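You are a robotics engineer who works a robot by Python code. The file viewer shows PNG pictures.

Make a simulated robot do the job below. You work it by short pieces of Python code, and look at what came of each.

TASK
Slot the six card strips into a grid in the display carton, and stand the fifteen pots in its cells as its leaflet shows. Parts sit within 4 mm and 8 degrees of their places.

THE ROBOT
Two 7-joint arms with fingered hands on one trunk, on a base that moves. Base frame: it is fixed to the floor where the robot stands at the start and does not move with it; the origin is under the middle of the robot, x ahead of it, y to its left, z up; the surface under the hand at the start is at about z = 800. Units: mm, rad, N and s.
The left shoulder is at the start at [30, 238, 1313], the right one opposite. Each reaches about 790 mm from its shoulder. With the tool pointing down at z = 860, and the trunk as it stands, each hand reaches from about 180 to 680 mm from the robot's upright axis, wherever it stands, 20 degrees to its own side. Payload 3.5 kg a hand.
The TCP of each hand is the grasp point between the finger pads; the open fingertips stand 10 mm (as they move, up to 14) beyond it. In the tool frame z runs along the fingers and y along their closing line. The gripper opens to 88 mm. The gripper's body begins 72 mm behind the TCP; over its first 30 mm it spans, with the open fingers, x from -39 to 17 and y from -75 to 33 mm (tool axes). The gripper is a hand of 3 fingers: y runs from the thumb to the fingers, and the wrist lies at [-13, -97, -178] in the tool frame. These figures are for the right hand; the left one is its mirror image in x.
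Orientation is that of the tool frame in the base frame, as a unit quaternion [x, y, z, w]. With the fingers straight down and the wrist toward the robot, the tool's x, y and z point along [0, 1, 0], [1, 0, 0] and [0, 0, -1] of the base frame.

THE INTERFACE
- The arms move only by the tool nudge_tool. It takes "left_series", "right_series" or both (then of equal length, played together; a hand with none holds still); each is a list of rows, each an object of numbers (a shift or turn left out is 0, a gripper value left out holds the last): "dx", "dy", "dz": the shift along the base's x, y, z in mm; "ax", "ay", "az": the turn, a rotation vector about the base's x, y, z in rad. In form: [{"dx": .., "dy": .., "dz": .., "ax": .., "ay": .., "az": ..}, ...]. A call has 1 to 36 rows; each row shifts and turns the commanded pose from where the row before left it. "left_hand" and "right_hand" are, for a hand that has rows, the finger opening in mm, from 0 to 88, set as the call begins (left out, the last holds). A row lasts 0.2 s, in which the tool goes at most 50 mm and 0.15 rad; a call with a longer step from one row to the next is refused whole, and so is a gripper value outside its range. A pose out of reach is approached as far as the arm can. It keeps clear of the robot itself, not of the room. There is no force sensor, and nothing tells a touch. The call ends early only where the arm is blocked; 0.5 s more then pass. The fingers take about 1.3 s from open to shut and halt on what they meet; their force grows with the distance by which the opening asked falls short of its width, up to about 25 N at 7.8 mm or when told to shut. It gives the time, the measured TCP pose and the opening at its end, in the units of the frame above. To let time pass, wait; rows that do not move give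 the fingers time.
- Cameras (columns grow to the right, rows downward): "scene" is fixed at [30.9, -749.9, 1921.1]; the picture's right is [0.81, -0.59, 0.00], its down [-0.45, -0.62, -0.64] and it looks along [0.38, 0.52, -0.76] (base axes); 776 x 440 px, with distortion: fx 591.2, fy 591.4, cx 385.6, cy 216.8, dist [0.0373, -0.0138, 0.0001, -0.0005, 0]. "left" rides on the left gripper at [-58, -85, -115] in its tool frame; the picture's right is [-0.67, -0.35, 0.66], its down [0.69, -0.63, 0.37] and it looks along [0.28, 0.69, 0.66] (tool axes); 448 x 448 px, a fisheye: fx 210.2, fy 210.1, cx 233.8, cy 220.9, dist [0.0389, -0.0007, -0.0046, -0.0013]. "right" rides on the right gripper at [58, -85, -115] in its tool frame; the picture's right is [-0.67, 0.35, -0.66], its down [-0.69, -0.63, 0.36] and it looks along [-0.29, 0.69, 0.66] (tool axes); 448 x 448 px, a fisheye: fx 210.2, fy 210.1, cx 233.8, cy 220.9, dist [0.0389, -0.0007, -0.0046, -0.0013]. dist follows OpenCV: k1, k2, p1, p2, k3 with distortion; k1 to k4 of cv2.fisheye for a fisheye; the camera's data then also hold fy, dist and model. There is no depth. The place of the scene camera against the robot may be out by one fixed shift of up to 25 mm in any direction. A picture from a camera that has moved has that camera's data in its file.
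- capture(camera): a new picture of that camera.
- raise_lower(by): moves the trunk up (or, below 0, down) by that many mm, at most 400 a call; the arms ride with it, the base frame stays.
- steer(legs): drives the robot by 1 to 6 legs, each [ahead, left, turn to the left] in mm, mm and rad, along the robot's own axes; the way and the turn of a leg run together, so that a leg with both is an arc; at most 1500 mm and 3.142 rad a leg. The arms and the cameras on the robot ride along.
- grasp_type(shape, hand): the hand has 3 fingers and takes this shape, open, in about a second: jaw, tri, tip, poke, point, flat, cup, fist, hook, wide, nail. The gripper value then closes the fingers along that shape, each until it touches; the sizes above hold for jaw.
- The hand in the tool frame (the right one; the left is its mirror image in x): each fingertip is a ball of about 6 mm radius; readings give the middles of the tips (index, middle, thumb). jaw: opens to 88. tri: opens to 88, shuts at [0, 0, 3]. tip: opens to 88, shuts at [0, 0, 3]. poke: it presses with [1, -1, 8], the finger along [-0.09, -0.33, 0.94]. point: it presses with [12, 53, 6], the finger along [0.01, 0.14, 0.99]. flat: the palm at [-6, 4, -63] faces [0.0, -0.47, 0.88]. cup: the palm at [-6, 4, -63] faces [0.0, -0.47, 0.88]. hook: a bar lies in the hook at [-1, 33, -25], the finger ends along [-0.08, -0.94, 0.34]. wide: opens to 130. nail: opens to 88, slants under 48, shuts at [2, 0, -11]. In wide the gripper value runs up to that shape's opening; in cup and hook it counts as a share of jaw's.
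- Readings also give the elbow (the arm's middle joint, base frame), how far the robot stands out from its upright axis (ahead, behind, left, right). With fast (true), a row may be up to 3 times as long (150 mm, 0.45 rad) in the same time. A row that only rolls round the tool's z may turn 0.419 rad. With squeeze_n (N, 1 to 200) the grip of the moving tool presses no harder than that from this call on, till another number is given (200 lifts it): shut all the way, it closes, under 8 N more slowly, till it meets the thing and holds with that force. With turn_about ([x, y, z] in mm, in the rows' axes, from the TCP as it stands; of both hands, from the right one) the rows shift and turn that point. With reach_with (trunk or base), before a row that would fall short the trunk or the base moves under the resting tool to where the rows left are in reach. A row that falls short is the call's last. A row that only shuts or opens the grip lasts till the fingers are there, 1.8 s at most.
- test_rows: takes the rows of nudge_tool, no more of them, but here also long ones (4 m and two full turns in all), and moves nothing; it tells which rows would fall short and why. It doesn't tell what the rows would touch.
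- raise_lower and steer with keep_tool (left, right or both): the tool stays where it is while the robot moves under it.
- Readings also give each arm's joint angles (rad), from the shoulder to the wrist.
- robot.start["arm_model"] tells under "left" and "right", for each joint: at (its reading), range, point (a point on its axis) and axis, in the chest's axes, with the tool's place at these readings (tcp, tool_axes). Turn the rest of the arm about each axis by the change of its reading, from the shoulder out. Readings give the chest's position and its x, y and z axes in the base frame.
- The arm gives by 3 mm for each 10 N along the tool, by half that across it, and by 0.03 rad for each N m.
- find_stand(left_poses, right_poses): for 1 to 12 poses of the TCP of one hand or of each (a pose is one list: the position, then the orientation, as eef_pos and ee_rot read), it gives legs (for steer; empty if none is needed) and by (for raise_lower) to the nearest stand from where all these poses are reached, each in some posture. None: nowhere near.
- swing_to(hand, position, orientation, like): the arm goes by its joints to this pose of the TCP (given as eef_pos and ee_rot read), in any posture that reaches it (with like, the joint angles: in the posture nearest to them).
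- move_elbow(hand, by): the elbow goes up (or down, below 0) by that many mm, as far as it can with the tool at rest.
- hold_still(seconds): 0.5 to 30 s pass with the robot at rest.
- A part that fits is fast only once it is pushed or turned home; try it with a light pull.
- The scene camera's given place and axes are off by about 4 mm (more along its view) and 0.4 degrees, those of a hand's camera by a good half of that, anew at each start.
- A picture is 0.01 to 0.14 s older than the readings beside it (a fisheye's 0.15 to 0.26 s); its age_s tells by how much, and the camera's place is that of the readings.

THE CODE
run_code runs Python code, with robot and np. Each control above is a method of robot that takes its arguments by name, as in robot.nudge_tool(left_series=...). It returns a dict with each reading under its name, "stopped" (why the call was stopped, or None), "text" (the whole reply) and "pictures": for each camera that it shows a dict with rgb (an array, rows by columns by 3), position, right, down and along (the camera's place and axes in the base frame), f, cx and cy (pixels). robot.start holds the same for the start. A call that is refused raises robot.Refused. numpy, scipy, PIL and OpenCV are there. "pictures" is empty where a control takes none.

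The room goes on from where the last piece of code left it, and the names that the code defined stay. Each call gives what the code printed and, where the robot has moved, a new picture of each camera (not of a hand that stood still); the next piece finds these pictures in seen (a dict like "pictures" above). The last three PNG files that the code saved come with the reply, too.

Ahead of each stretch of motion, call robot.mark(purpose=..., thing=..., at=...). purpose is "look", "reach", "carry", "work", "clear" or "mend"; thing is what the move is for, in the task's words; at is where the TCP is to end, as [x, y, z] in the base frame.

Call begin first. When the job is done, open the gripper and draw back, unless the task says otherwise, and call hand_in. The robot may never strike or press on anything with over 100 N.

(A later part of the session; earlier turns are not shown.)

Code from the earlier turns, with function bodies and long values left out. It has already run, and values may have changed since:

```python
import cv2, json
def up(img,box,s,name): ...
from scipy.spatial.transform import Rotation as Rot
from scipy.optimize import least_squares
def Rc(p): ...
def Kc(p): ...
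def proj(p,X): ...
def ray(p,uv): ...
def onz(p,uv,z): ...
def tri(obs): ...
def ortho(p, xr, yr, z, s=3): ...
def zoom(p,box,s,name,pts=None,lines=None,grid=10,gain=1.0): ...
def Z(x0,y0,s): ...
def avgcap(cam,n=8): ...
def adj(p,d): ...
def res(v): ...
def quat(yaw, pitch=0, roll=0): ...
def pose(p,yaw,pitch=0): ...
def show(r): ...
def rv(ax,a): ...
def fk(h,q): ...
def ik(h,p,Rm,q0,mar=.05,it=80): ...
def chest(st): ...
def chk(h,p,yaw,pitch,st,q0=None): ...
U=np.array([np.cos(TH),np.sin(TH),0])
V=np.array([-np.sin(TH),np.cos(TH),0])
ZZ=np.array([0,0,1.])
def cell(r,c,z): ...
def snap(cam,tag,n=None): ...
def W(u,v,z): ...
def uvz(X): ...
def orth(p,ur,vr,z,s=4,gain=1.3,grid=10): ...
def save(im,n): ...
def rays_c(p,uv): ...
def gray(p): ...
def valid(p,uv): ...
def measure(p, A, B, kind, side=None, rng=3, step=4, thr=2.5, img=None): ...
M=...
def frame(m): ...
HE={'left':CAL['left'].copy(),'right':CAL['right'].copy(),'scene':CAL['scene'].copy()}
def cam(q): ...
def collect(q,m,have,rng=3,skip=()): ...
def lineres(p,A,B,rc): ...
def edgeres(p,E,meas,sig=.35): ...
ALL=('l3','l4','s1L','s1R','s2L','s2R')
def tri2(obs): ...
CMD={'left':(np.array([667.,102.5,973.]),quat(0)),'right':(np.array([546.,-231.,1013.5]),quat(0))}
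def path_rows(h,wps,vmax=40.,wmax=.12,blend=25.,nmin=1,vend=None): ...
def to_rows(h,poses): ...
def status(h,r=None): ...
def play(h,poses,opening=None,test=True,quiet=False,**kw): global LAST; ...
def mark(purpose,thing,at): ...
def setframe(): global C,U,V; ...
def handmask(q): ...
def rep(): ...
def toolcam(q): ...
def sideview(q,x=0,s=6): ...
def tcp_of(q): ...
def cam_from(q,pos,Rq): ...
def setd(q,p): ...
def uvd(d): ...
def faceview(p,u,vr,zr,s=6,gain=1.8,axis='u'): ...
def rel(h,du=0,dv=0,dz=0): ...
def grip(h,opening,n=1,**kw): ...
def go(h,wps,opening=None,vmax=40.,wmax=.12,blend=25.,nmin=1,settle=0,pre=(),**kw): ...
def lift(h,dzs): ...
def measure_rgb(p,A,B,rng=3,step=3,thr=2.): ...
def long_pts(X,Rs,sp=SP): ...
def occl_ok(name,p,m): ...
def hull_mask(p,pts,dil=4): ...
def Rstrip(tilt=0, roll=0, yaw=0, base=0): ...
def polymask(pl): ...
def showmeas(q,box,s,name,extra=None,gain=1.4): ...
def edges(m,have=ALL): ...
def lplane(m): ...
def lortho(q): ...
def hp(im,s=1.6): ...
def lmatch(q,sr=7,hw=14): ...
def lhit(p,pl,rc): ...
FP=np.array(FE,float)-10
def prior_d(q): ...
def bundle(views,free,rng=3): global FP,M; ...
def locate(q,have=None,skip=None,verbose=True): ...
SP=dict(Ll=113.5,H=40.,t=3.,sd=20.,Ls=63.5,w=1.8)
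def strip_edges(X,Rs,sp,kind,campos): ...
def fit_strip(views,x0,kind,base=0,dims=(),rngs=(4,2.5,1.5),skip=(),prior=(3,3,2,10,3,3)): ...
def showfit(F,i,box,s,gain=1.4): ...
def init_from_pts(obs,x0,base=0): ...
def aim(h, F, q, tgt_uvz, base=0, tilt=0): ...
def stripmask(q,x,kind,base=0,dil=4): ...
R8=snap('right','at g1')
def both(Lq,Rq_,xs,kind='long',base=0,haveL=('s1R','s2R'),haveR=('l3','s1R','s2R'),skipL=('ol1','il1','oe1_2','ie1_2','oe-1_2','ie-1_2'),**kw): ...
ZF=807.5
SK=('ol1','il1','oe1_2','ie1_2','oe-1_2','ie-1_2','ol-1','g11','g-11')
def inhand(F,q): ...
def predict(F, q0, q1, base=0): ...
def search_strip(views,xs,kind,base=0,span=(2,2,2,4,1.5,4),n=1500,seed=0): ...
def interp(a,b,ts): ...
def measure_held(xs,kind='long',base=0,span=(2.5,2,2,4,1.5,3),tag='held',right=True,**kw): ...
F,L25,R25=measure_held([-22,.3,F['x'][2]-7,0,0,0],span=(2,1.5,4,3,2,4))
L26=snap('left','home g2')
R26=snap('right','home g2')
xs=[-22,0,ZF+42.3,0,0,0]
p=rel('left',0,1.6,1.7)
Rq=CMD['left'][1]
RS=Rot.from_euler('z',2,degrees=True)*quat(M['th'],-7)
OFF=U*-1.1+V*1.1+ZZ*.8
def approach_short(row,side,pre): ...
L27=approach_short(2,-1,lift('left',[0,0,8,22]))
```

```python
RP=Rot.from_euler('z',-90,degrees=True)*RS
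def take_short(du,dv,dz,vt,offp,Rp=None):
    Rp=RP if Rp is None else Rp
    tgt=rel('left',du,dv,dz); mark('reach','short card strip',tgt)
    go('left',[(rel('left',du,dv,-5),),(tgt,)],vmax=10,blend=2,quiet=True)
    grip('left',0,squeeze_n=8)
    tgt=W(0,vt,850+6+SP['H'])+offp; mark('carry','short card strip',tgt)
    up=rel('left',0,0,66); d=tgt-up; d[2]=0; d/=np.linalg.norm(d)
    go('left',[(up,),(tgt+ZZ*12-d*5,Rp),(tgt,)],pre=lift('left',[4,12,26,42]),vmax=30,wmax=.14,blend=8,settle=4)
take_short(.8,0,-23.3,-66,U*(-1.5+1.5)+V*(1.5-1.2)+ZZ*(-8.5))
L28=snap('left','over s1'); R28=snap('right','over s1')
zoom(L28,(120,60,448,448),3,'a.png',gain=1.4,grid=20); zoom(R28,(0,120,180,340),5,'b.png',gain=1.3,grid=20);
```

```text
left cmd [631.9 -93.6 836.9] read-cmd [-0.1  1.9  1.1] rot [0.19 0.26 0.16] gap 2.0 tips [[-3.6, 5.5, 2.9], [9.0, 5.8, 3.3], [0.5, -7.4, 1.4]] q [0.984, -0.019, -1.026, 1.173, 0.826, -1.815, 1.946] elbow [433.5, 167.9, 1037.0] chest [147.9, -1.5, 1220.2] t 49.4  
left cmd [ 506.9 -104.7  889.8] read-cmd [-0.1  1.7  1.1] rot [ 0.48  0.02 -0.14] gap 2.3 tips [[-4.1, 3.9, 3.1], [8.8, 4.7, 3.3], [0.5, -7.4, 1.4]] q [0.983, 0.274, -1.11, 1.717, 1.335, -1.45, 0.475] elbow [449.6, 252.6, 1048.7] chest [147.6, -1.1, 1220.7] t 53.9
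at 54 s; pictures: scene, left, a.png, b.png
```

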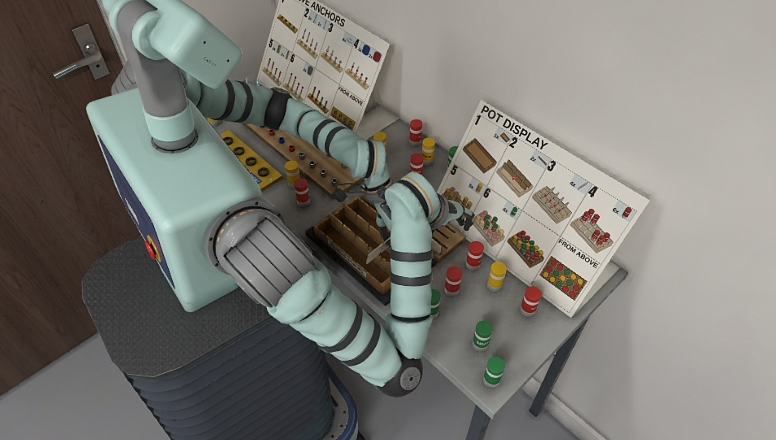

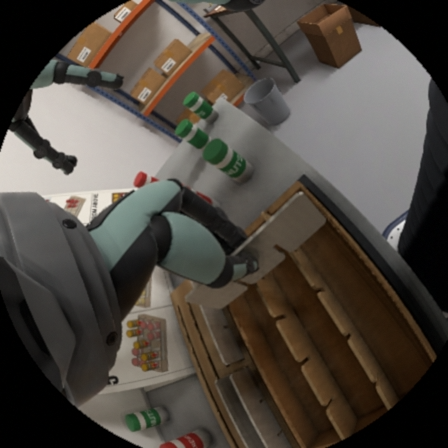

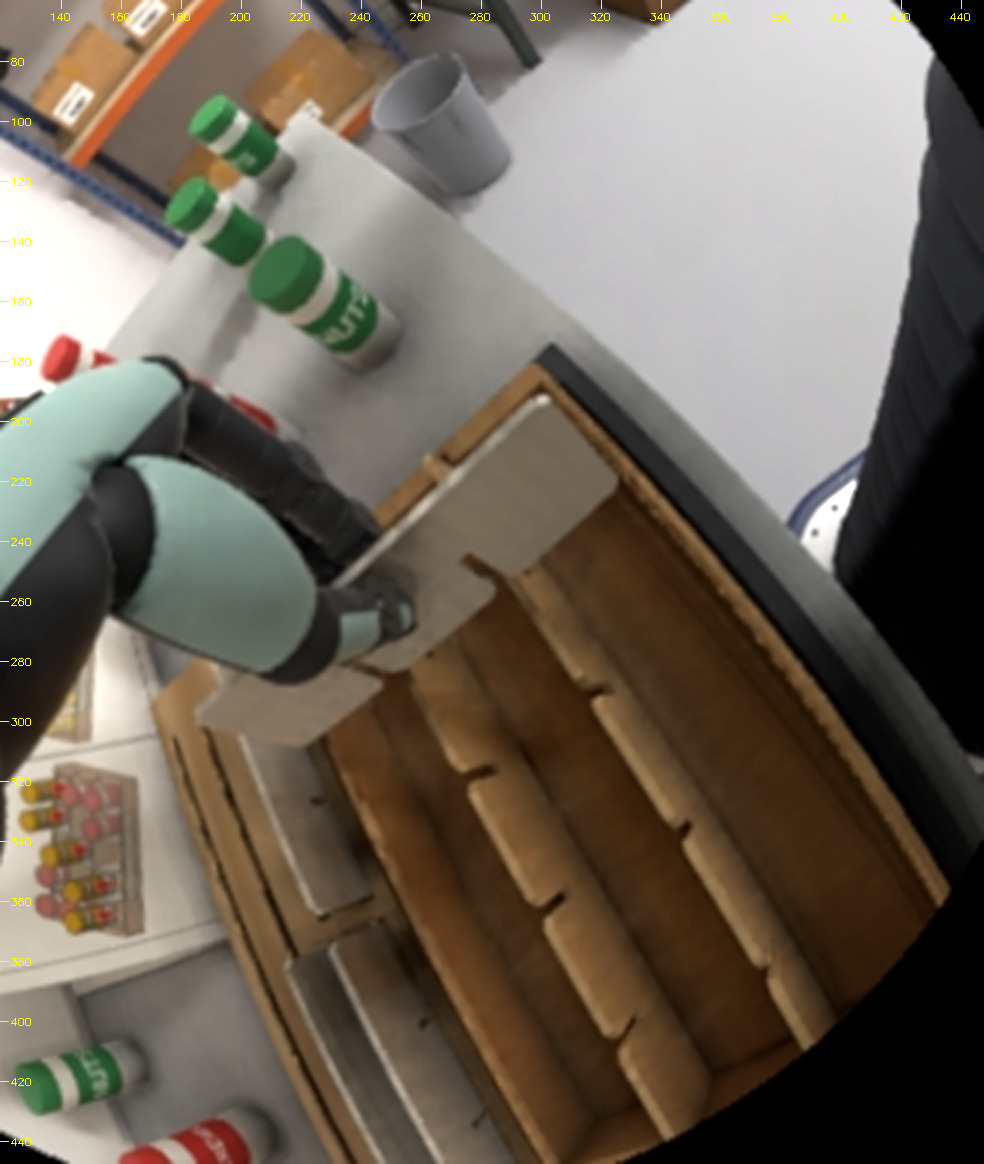

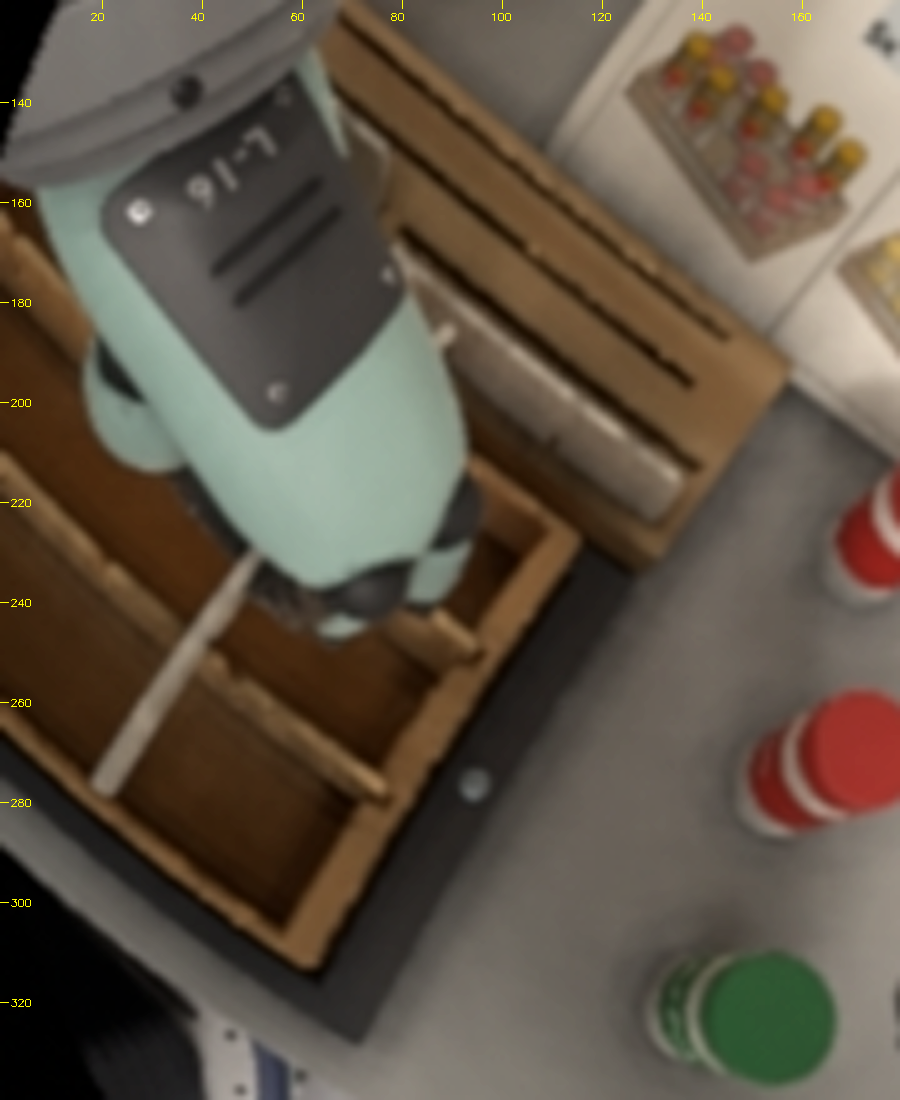

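```python
M.update(vf=.8,vn=.3,zl=849.8)
_edges2=edges
def edges(m,have=ALL):
    E=_edges2(m,have); w,u,v=frame(m)
    if 'in' in have:
        E={k:e for k,e in E.items() if k[0]!='g'}
        for nm,uu,vv in(('F',22,m['vf']),('N',-22,m['vn'])):
            for j in range(-2,3): E['L%s%d'%(nm,j)]=(w(uu+1.5,j*44-14,m['zl']),w(uu+1.5,j*44+14,m['zl']),'step',-u)
            for j in(-1.5,-.5,.5,1.5):
                if 'c%g'%j not in have: E['K%s%g'%(nm,j)]=(w(uu,vv+44*j,m['zl']-6),w(uu,vv+44*j,m['zl']-18),'valley',None)
    return E
_occl=occl_ok
def occl_ok(name,p,m):
    if name[0]=='K':
        pu=uvz(p['position']); uu=22 if name[1]=='F' else -22; return abs(pu[1]-44*float(name[2:]))<1.0*abs(uu-pu[0]) and abs(uu-pu[0])>25
    if name[0]=='L': return uvz(p['position'])[0]<(22 if name[1]=='F' else -22)
    return _occl(name,p,m)
SP['Ls']=63.7
RM2=polymask([(0,100),(70,100),(98,215),(98,240),(66,252),(48,240),(15,212),(0,190)])
def held_short(Lq,Rq_,xs,have,span=(3,3,2,10,2.5,5),rmask=None,dims=(),skip=('ol-1','il1','oe1','ie1')):
    Lq.setdefault('cmd',CMD['left']); Lq['mask']=handmask(Lq)|stripmask(Lq,xs,'short',-90,dil=10); locate(Lq,have=have,skip=skip); vs=[Lq]
    if Rq_ is not None:
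        Rq_['d']=R8['d']+np.r_[Rc(Rq_)@(R8['position']-Rq_['position']),Rot.from_matrix(Rc(Rq_)@Rc(R8).T).as_rotvec()]; Rq_['smask']=RM2 if rmask is None else rmask; vs.append(Rq_)
    x=search_strip(vs,xs,'short',-90,span=span); print('search',x.round(2).tolist())
    F=fit_strip(vs,x,'short',-90,rngs=(1.6,1.5),dims=dims); print('in hand',inhand(F,Lq))
    print('  slot mouths',[uvz(F['X']+F['Rs']@np.array([0,s,-SP['H']])).round(1).tolist() for s in(22,-22)])
    return F
F=held_short(L28,R28,[0,-67,898,6,0,-2],('in','s1L','s1R','s2L'),dims=('Ls','H'))
save(showfit(F,0,(170,170,350,330),7),'a.png'); save(showfit(F,1,(0,200,110,310),8),'b.png'); showmeas(L28,(160,150,448,448),4,'c.png');
```

```text
Traceback (most recent call last):
  File "code51", line 22, in held_short
    Lq.setdefault('cmd',CMD['left']); Lq['mask']=handmask(Lq)|stripmask(Lq,xs,'short',-90,dil=10); locate(Lq,have=have,skip=skip); vs=[Lq]
                                                                                                   ~~~~~~^^^^^^^^^^^^^^^^^^^^^^^^
  File "code24", line 15, in locate
    s=least_squares(f,q['d'],loss='soft_l1',x_scale='jac'); q['d']=s.x
  File "code24", line 14, in f
    return np.r_[edgeres(p,E,q['meas']),((a-FP[q['lm'][0]])/s[:,None]/.35).ravel(),(d-d0)/np.r_[[1.2]*3,[.002]*3]]
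                 ~~~~~~~^^^^^^^^^^^^^^^
  File "code13", line 21, in edgeres
    A,B=E[k][:2]; n=Rm@np.cross(A-p['position'],B-p['position']); n/=np.linalg.norm(n)
        ~^^^
KeyError: 'LF-1'
at 54 s; pictures: none, as the robot has not moved
```

```python
def locate(q,have=None,skip=None,verbose=True):
    if have is not None: q['have']=have
    if skip is not None: q['skip']=skip
    h=q['cam']; q.setdefault('cmd',CMD[h])
    if 'mask' not in q: q['mask']=handmask(q)
    d0=prior_d(q); q['d']=d0.copy(); E=edges(M,q.get('have',ALL)); pl=lplane(M)
    for rng in(3,2,1.5):
        if rng>1.6: q['lm']=lmatch(q)
        q['meas']=collect(q,M,q.get('have',ALL),rng,q.get('skip',()))
        def f(d):
            p=adj(q,HE[h]+d); a,s=lhit(p,pl,q['lm'][1])
            return np.r_[edgeres(p,E,q['meas']),((a-FP[q['lm'][0]])/s[:,None]/.35).ravel(),(d-d0)/np.r_[[1.2]*3,[.002]*3]]
        s=least_squares(f,q['d'],loss='soft_l1',x_scale='jac'); q['d']=s.x
    pos,Rq=tcp_of(q); q['vis']=(pos,Rq)
    if verbose: print(h,q['tag'],'uvz',uvz(pos).round(2).tolist(),'vis-cmd',uvd(pos-q['cmd'][0]).round(2),'read-cmd',uvd(q['tcp']-q['cmd'][0]).round(2),'rot vis-cmd',np.degrees(uvd((Rq*q['cmd'][1].inv()).as_rotvec())).round(2),'rms %.2f n %d lf %d'%(np.sqrt(np.mean(s.fun**2)),len(s.fun),len(q['lm'][0])))
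    return pos,Rq
def showmeas(q,box,s,name,extra=None,gain=1.4):
    p=cam(q); E=edges(M,q.get('have',ALL)); im=zoom(p,box,s,None,lines=[E[k][:2] for k in q['meas']]+(extra or []),gain=gain,grid=20)
    for k,(uv,rc) in q['meas'].items():
        for u in uv: cv2.circle(im,(int((u[0]-box[0]+.5)*s),int((u[1]-box[1]+.5)*s)),2,(255,0,0),-1)
    if name: save(im,name)
    return im
F=held_short(L28,R28,[0,-67,898,6,0,-2],('in','s1L','s1R','s2L'),dims=('Ls','H'))
save(showfit(F,0,(170,170,350,330),7),'a.png'); save(showfit(F,1,(0,200,110,310),8),'b.png'); showmeas(L28,(160,150,448,448),4,'c.png');
```

```text
left over s1 uvz [-2.39, -65.37, 892.84] vis-cmd [-2.39  0.33  3.04] read-cmd [0.1  1.73 1.1 ] rot vis-cmd [ 0.44 -0.29  0.01] rms 0.78 n 166 lf 2
search [0.48, -65.51, 899.62, 10.51, -0.42, 0.38]
strip u,v,z,tilt,roll,yaw [-0.14, -65.58, 899.47, 11.01, -0.09, 0.79, 63.19, 41.02] sd [0.4, 0.22, 0.38, 0.39, 0.37, 0.27, 0.32, 0.41] rms 0.81
  bottom ends [[63.0, -56.9, 859.3], [-63.4, -58.6, 859.1]]
in hand (array([ 2.28, -0.57, -6.6 ]), array([ 3.58, -0.01, -1.24]))
  slot mouths [[21.8, -57.2, 858.0], [-22.2, -57.8, 857.9]]
at 54 s; pictures: a.png, b.png, c.png
```

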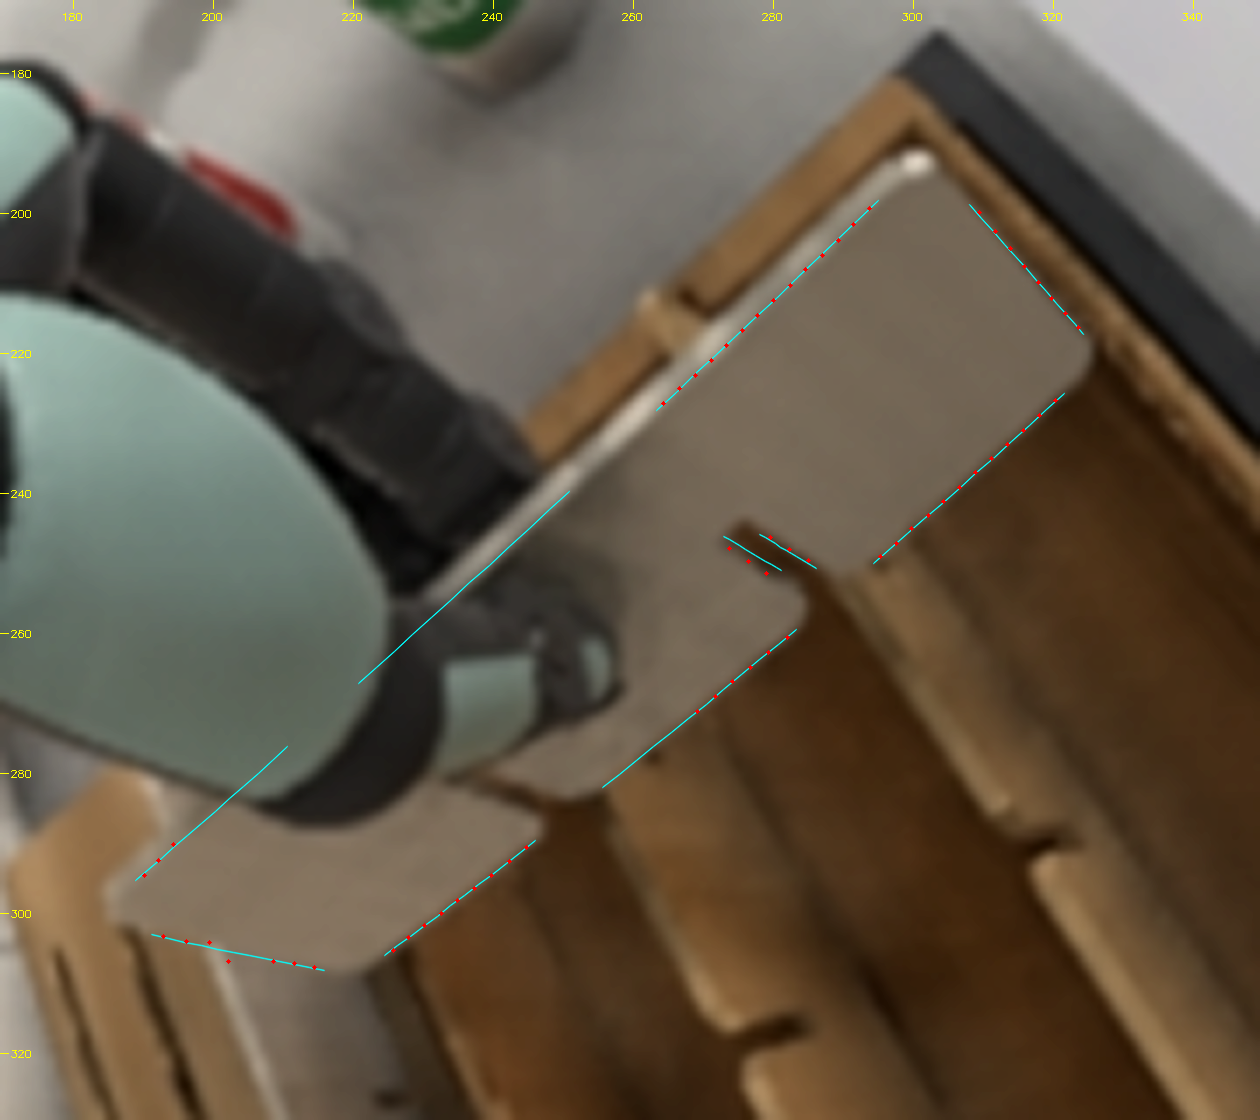

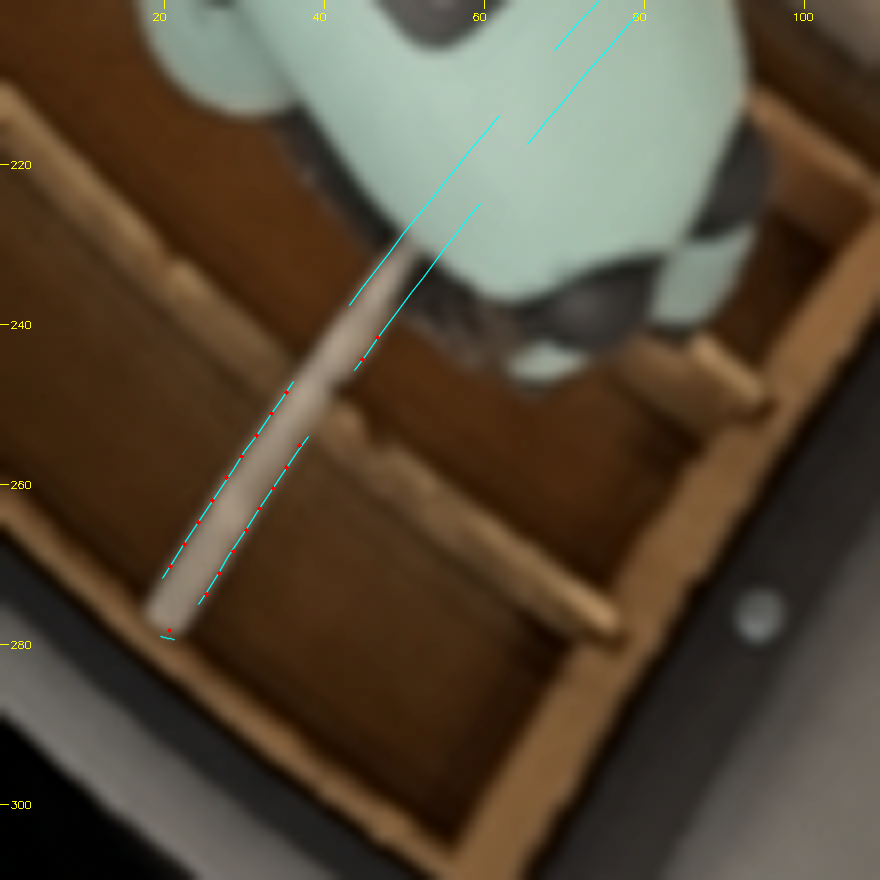

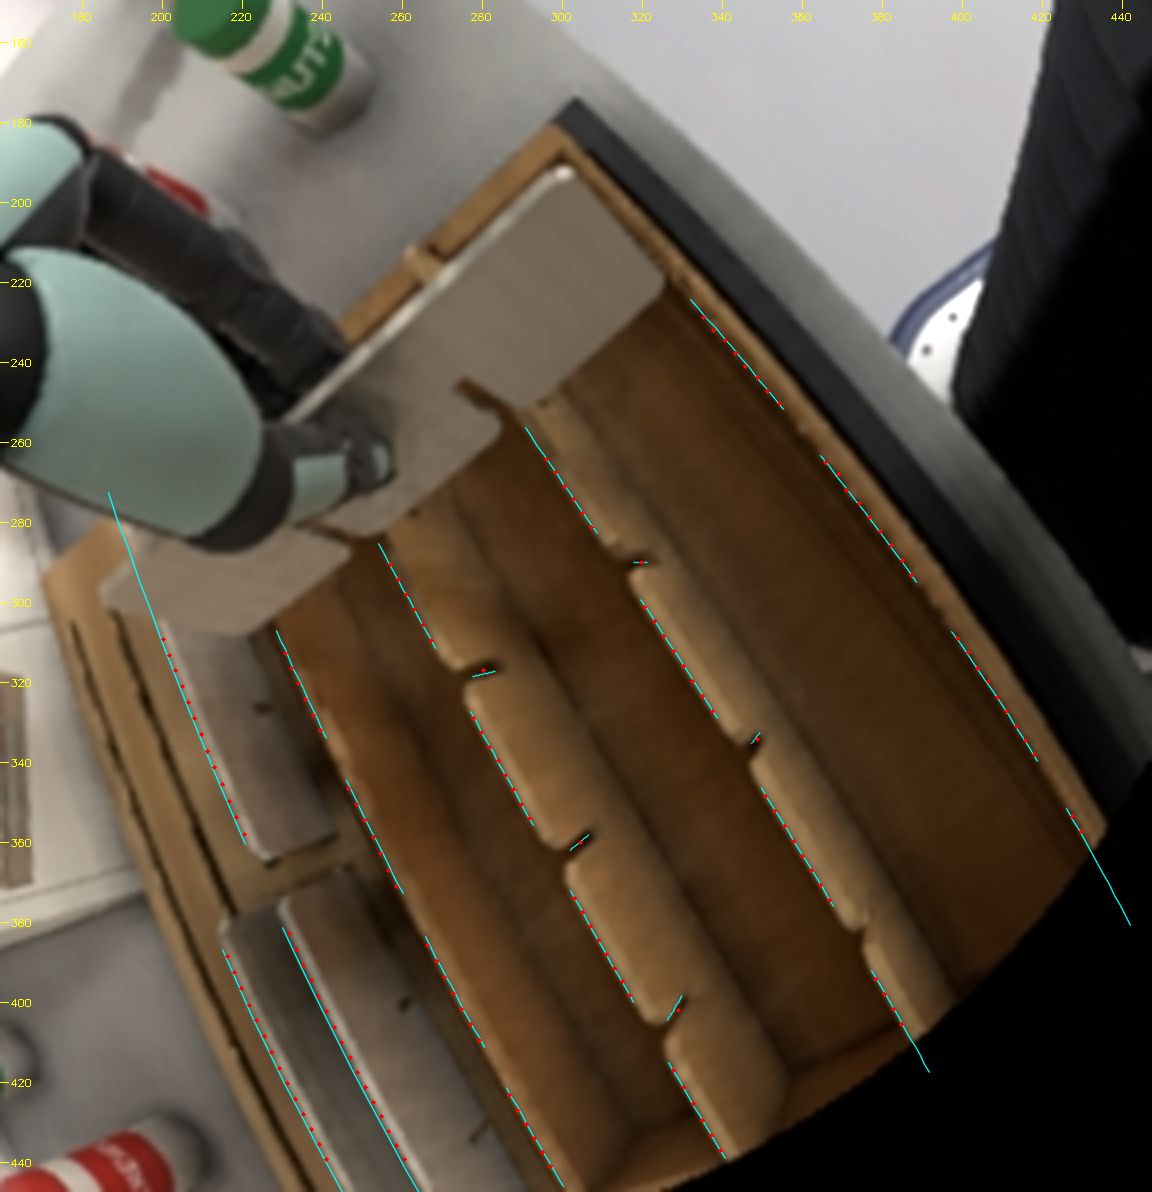

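```python
_se=strip_edges
def strip_edges(X,Rs,sp,kind,campos):
    E=_se(X,Rs,sp,kind,campos); c=Rs.T@(campos-X)
    if kind=='short' and abs(c[0])>55 and np.linalg.norm(c)<200:
        d=Rs[:,0]*np.sign(c[0])*sp['t']
        for k in [k for k in E if k[:3]=='top']: E['n'+k]=(E[k][0]+d,E[k][1]+d)
    return E
F=held_short(L28,R28,[0,-66.5,900,12,0,0],('in','s1L','s1R','s2L'),dims=('Ls','H'),span=(2,2,2,4,2,3))
save(showfit(F,0,(170,170,350,330),7),'a.png')
```

```text
left over s1 uvz [-2.37, -65.39, 892.82] vis-cmd [-2.37  0.31  3.02] read-cmd [0.1  1.73 1.1 ] rot vis-cmd [ 0.45 -0.29  0.02] rms 0.80 n 159 lf 2
search [0.63, -67.09, 900.7, 13.3, -0.96, 0.07]
strip u,v,z,tilt,roll,yaw [-0.07, -66.41, 902.3, 11.43, -0.1, 0.8, 63.26, 43.85] sd [0.41, 0.21, 0.36, 0.36, 0.34, 0.28, 0.33, 0.4] rms 0.75
  bottom ends [[63.1, -56.8, 859.4], [-63.4, -58.6, 859.2]]
in hand (array([ 2.32, -0.14, -9.53]), array([ 3.99,  0.  , -1.24]))
  slot mouths [[21.9, -57.7, 860.9], [-22.1, -58.3, 860.8]]
at 54 s; pictures: a.png
```

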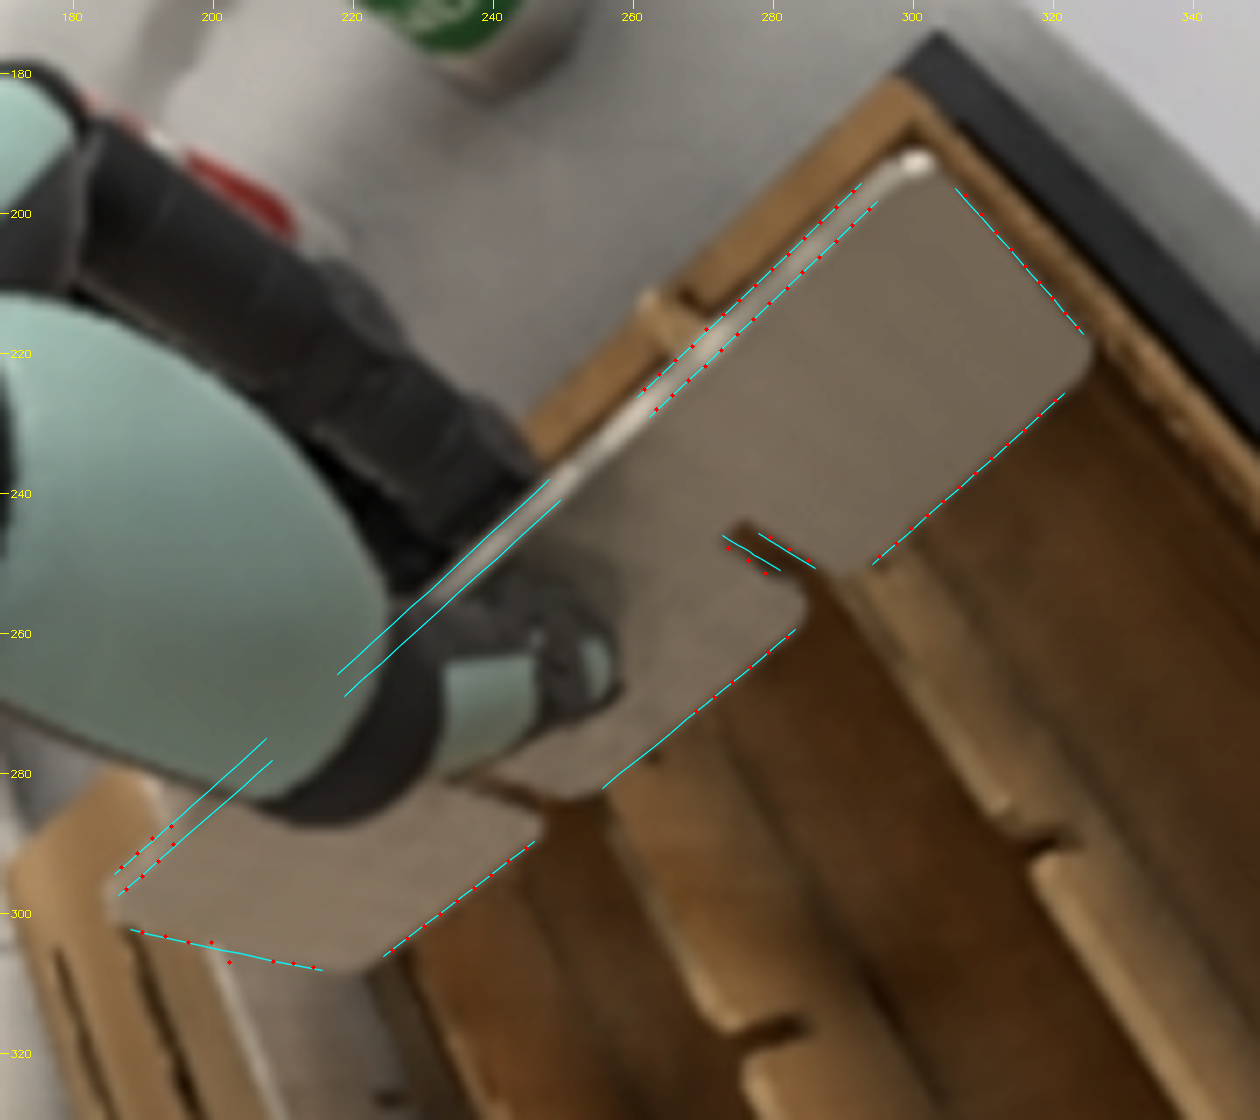

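```python
SP.update(Ls=63.3,H=43.)
p,Rq=aim('left',F,L28,(0,-65.5,852.3+SP['H']),base=-90); mark('carry','short card strip',p)
play('left',interp(CMD['left'],(p,Rq),[.25,.65,1])+[(p,Rq)]*3)
L29=snap('left','at s1'); R29=snap('right','at s1')
F=held_short(L29,R29,[0,-65.5,852.3+SP['H'],0,0,0],('in','s1L','s1R','s2L'),span=(2,2.5,2.5,4,2,3))
save(showfit(F,0,(170,170,350,330),7),'a.png'); save(showfit(F,1,(0,200,110,310),8),'b.png'); showmeas(L29,(160,150,448,448),4,'c.png');
```

```text
left cmd [ 507.1 -105.7  882.8] read-cmd [1.1 1.6 0.9] rot [ 0.3   0.07 -0.24] gap 2.3 tips [[-4.1, 3.9, 3.1], [8.8, 4.7, 3.3], [0.5, -7.4, 1.4]] q [0.838, 0.335, -1.058, 1.777, 1.225, -1.222, 0.276] elbow [421.1, 280.9, 1022.5] chest [147.6, -1.1, 1220.7] t 55.2  
left at s1 uvz [-1.53, -66.42, 883.24] vis-cmd [-1.6   0.24  0.46] read-cmd [1.27 1.4  0.91] rot vis-cmd [ 0.73 -0.7   0.15] rms 1.06 n 156 lf 2
search [0.73, -65.45, 892.88, 1.49, -0.42, -0.54]
strip u,v,z,tilt,roll,yaw [0.78, -65.52, 893.0, 1.5, -0.25, -0.46] sd [0.16, 0.17, 0.19, 0.23, 0.21, 0.16] rms 0.52
  bottom ends [[63.9, -64.9, 849.7], [-62.7, -63.9, 850.3]]
in hand (array([ 2.39, -0.22, -9.77]), array([ 5.21, -0.63, -1.79]))
  slot mouths [[22.6, -64.6, 849.9], [-21.4, -64.2, 850.1]]
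at 55 s; pictures: scene, left, a.png, b.png, c.png
```

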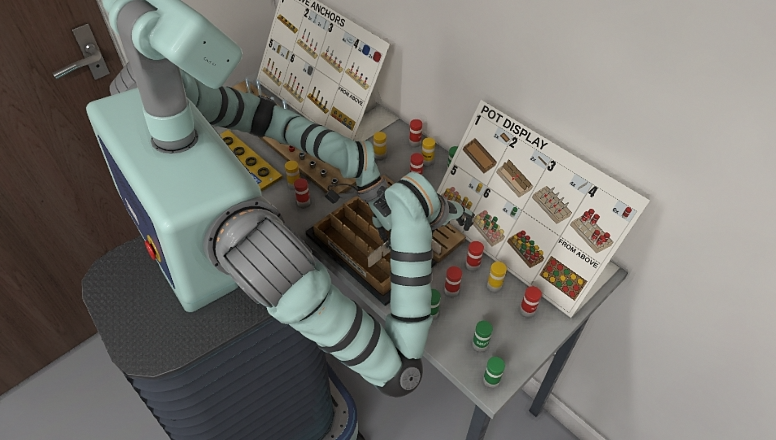

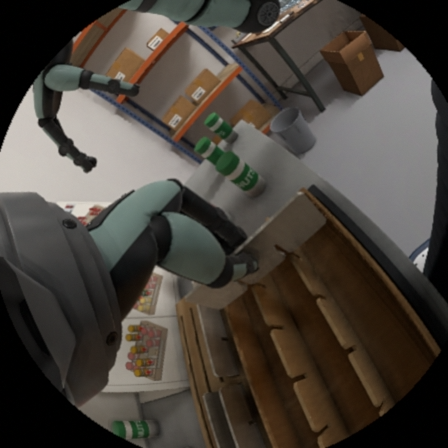

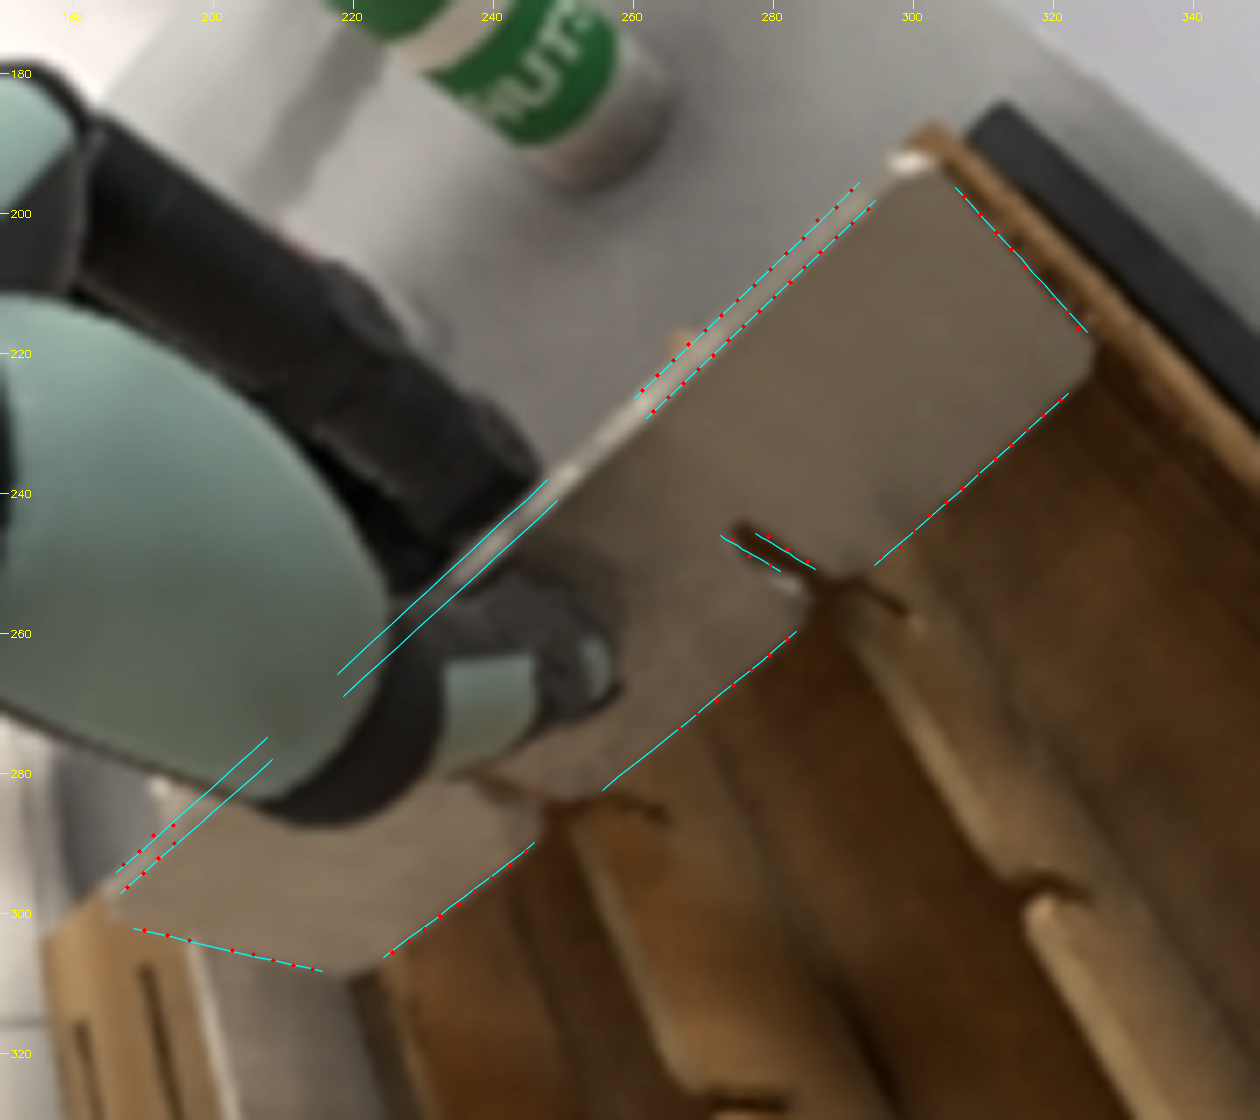

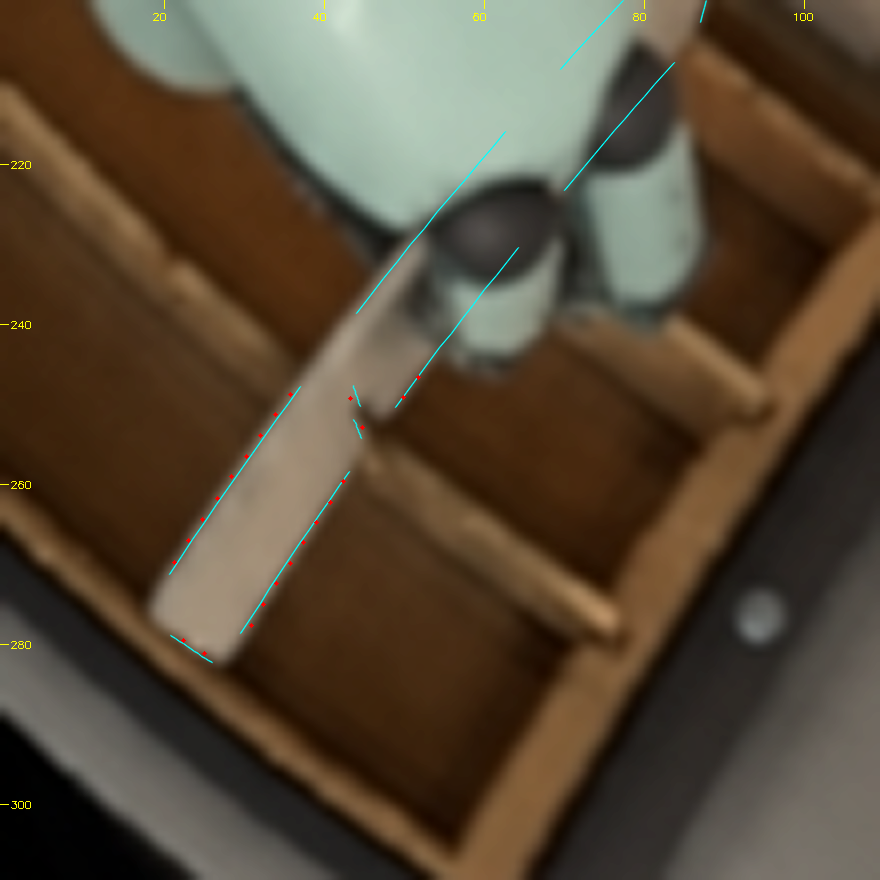

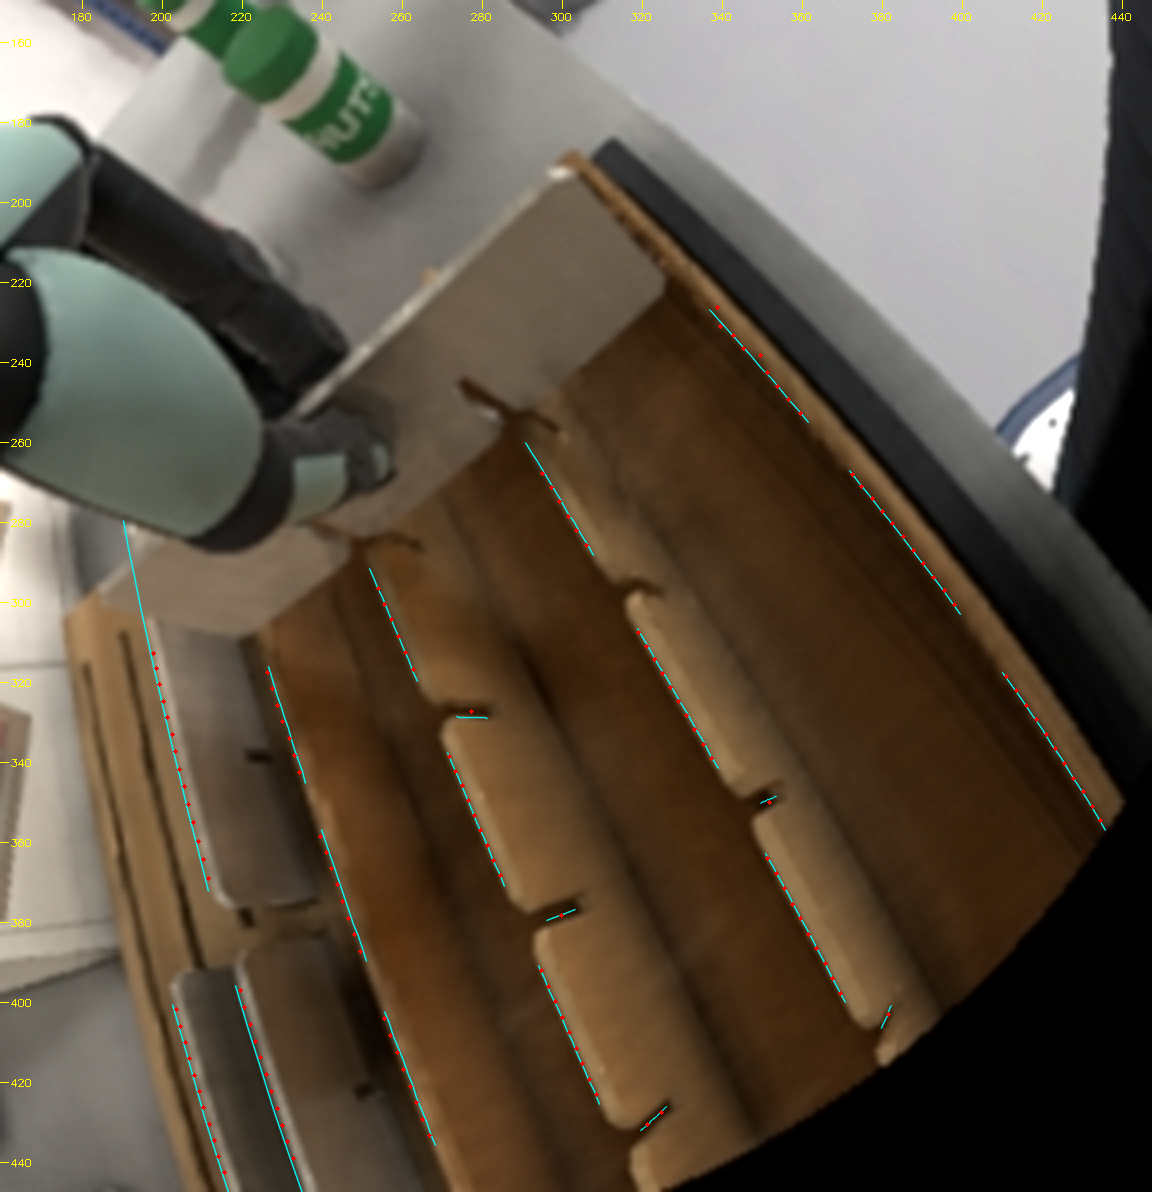

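```python
save(np.vstack([np.hstack([orth(cam(q),(-70,35),(-120,-10),850,s=7,gain=1.6) for q in qq]) for qq in((R26,R28),(R29,L29))]),'a.png')
save(np.vstack([faceview(cam(q),uu,(-110,100),(815,865),s=7,gain=1.9) for q,uu in((L29,20.5),(L28,20.5),(L27,23.5),(L27,-20.5))]),'b.png')
```

```text
at 55 s; pictures: a.png, b.png
```

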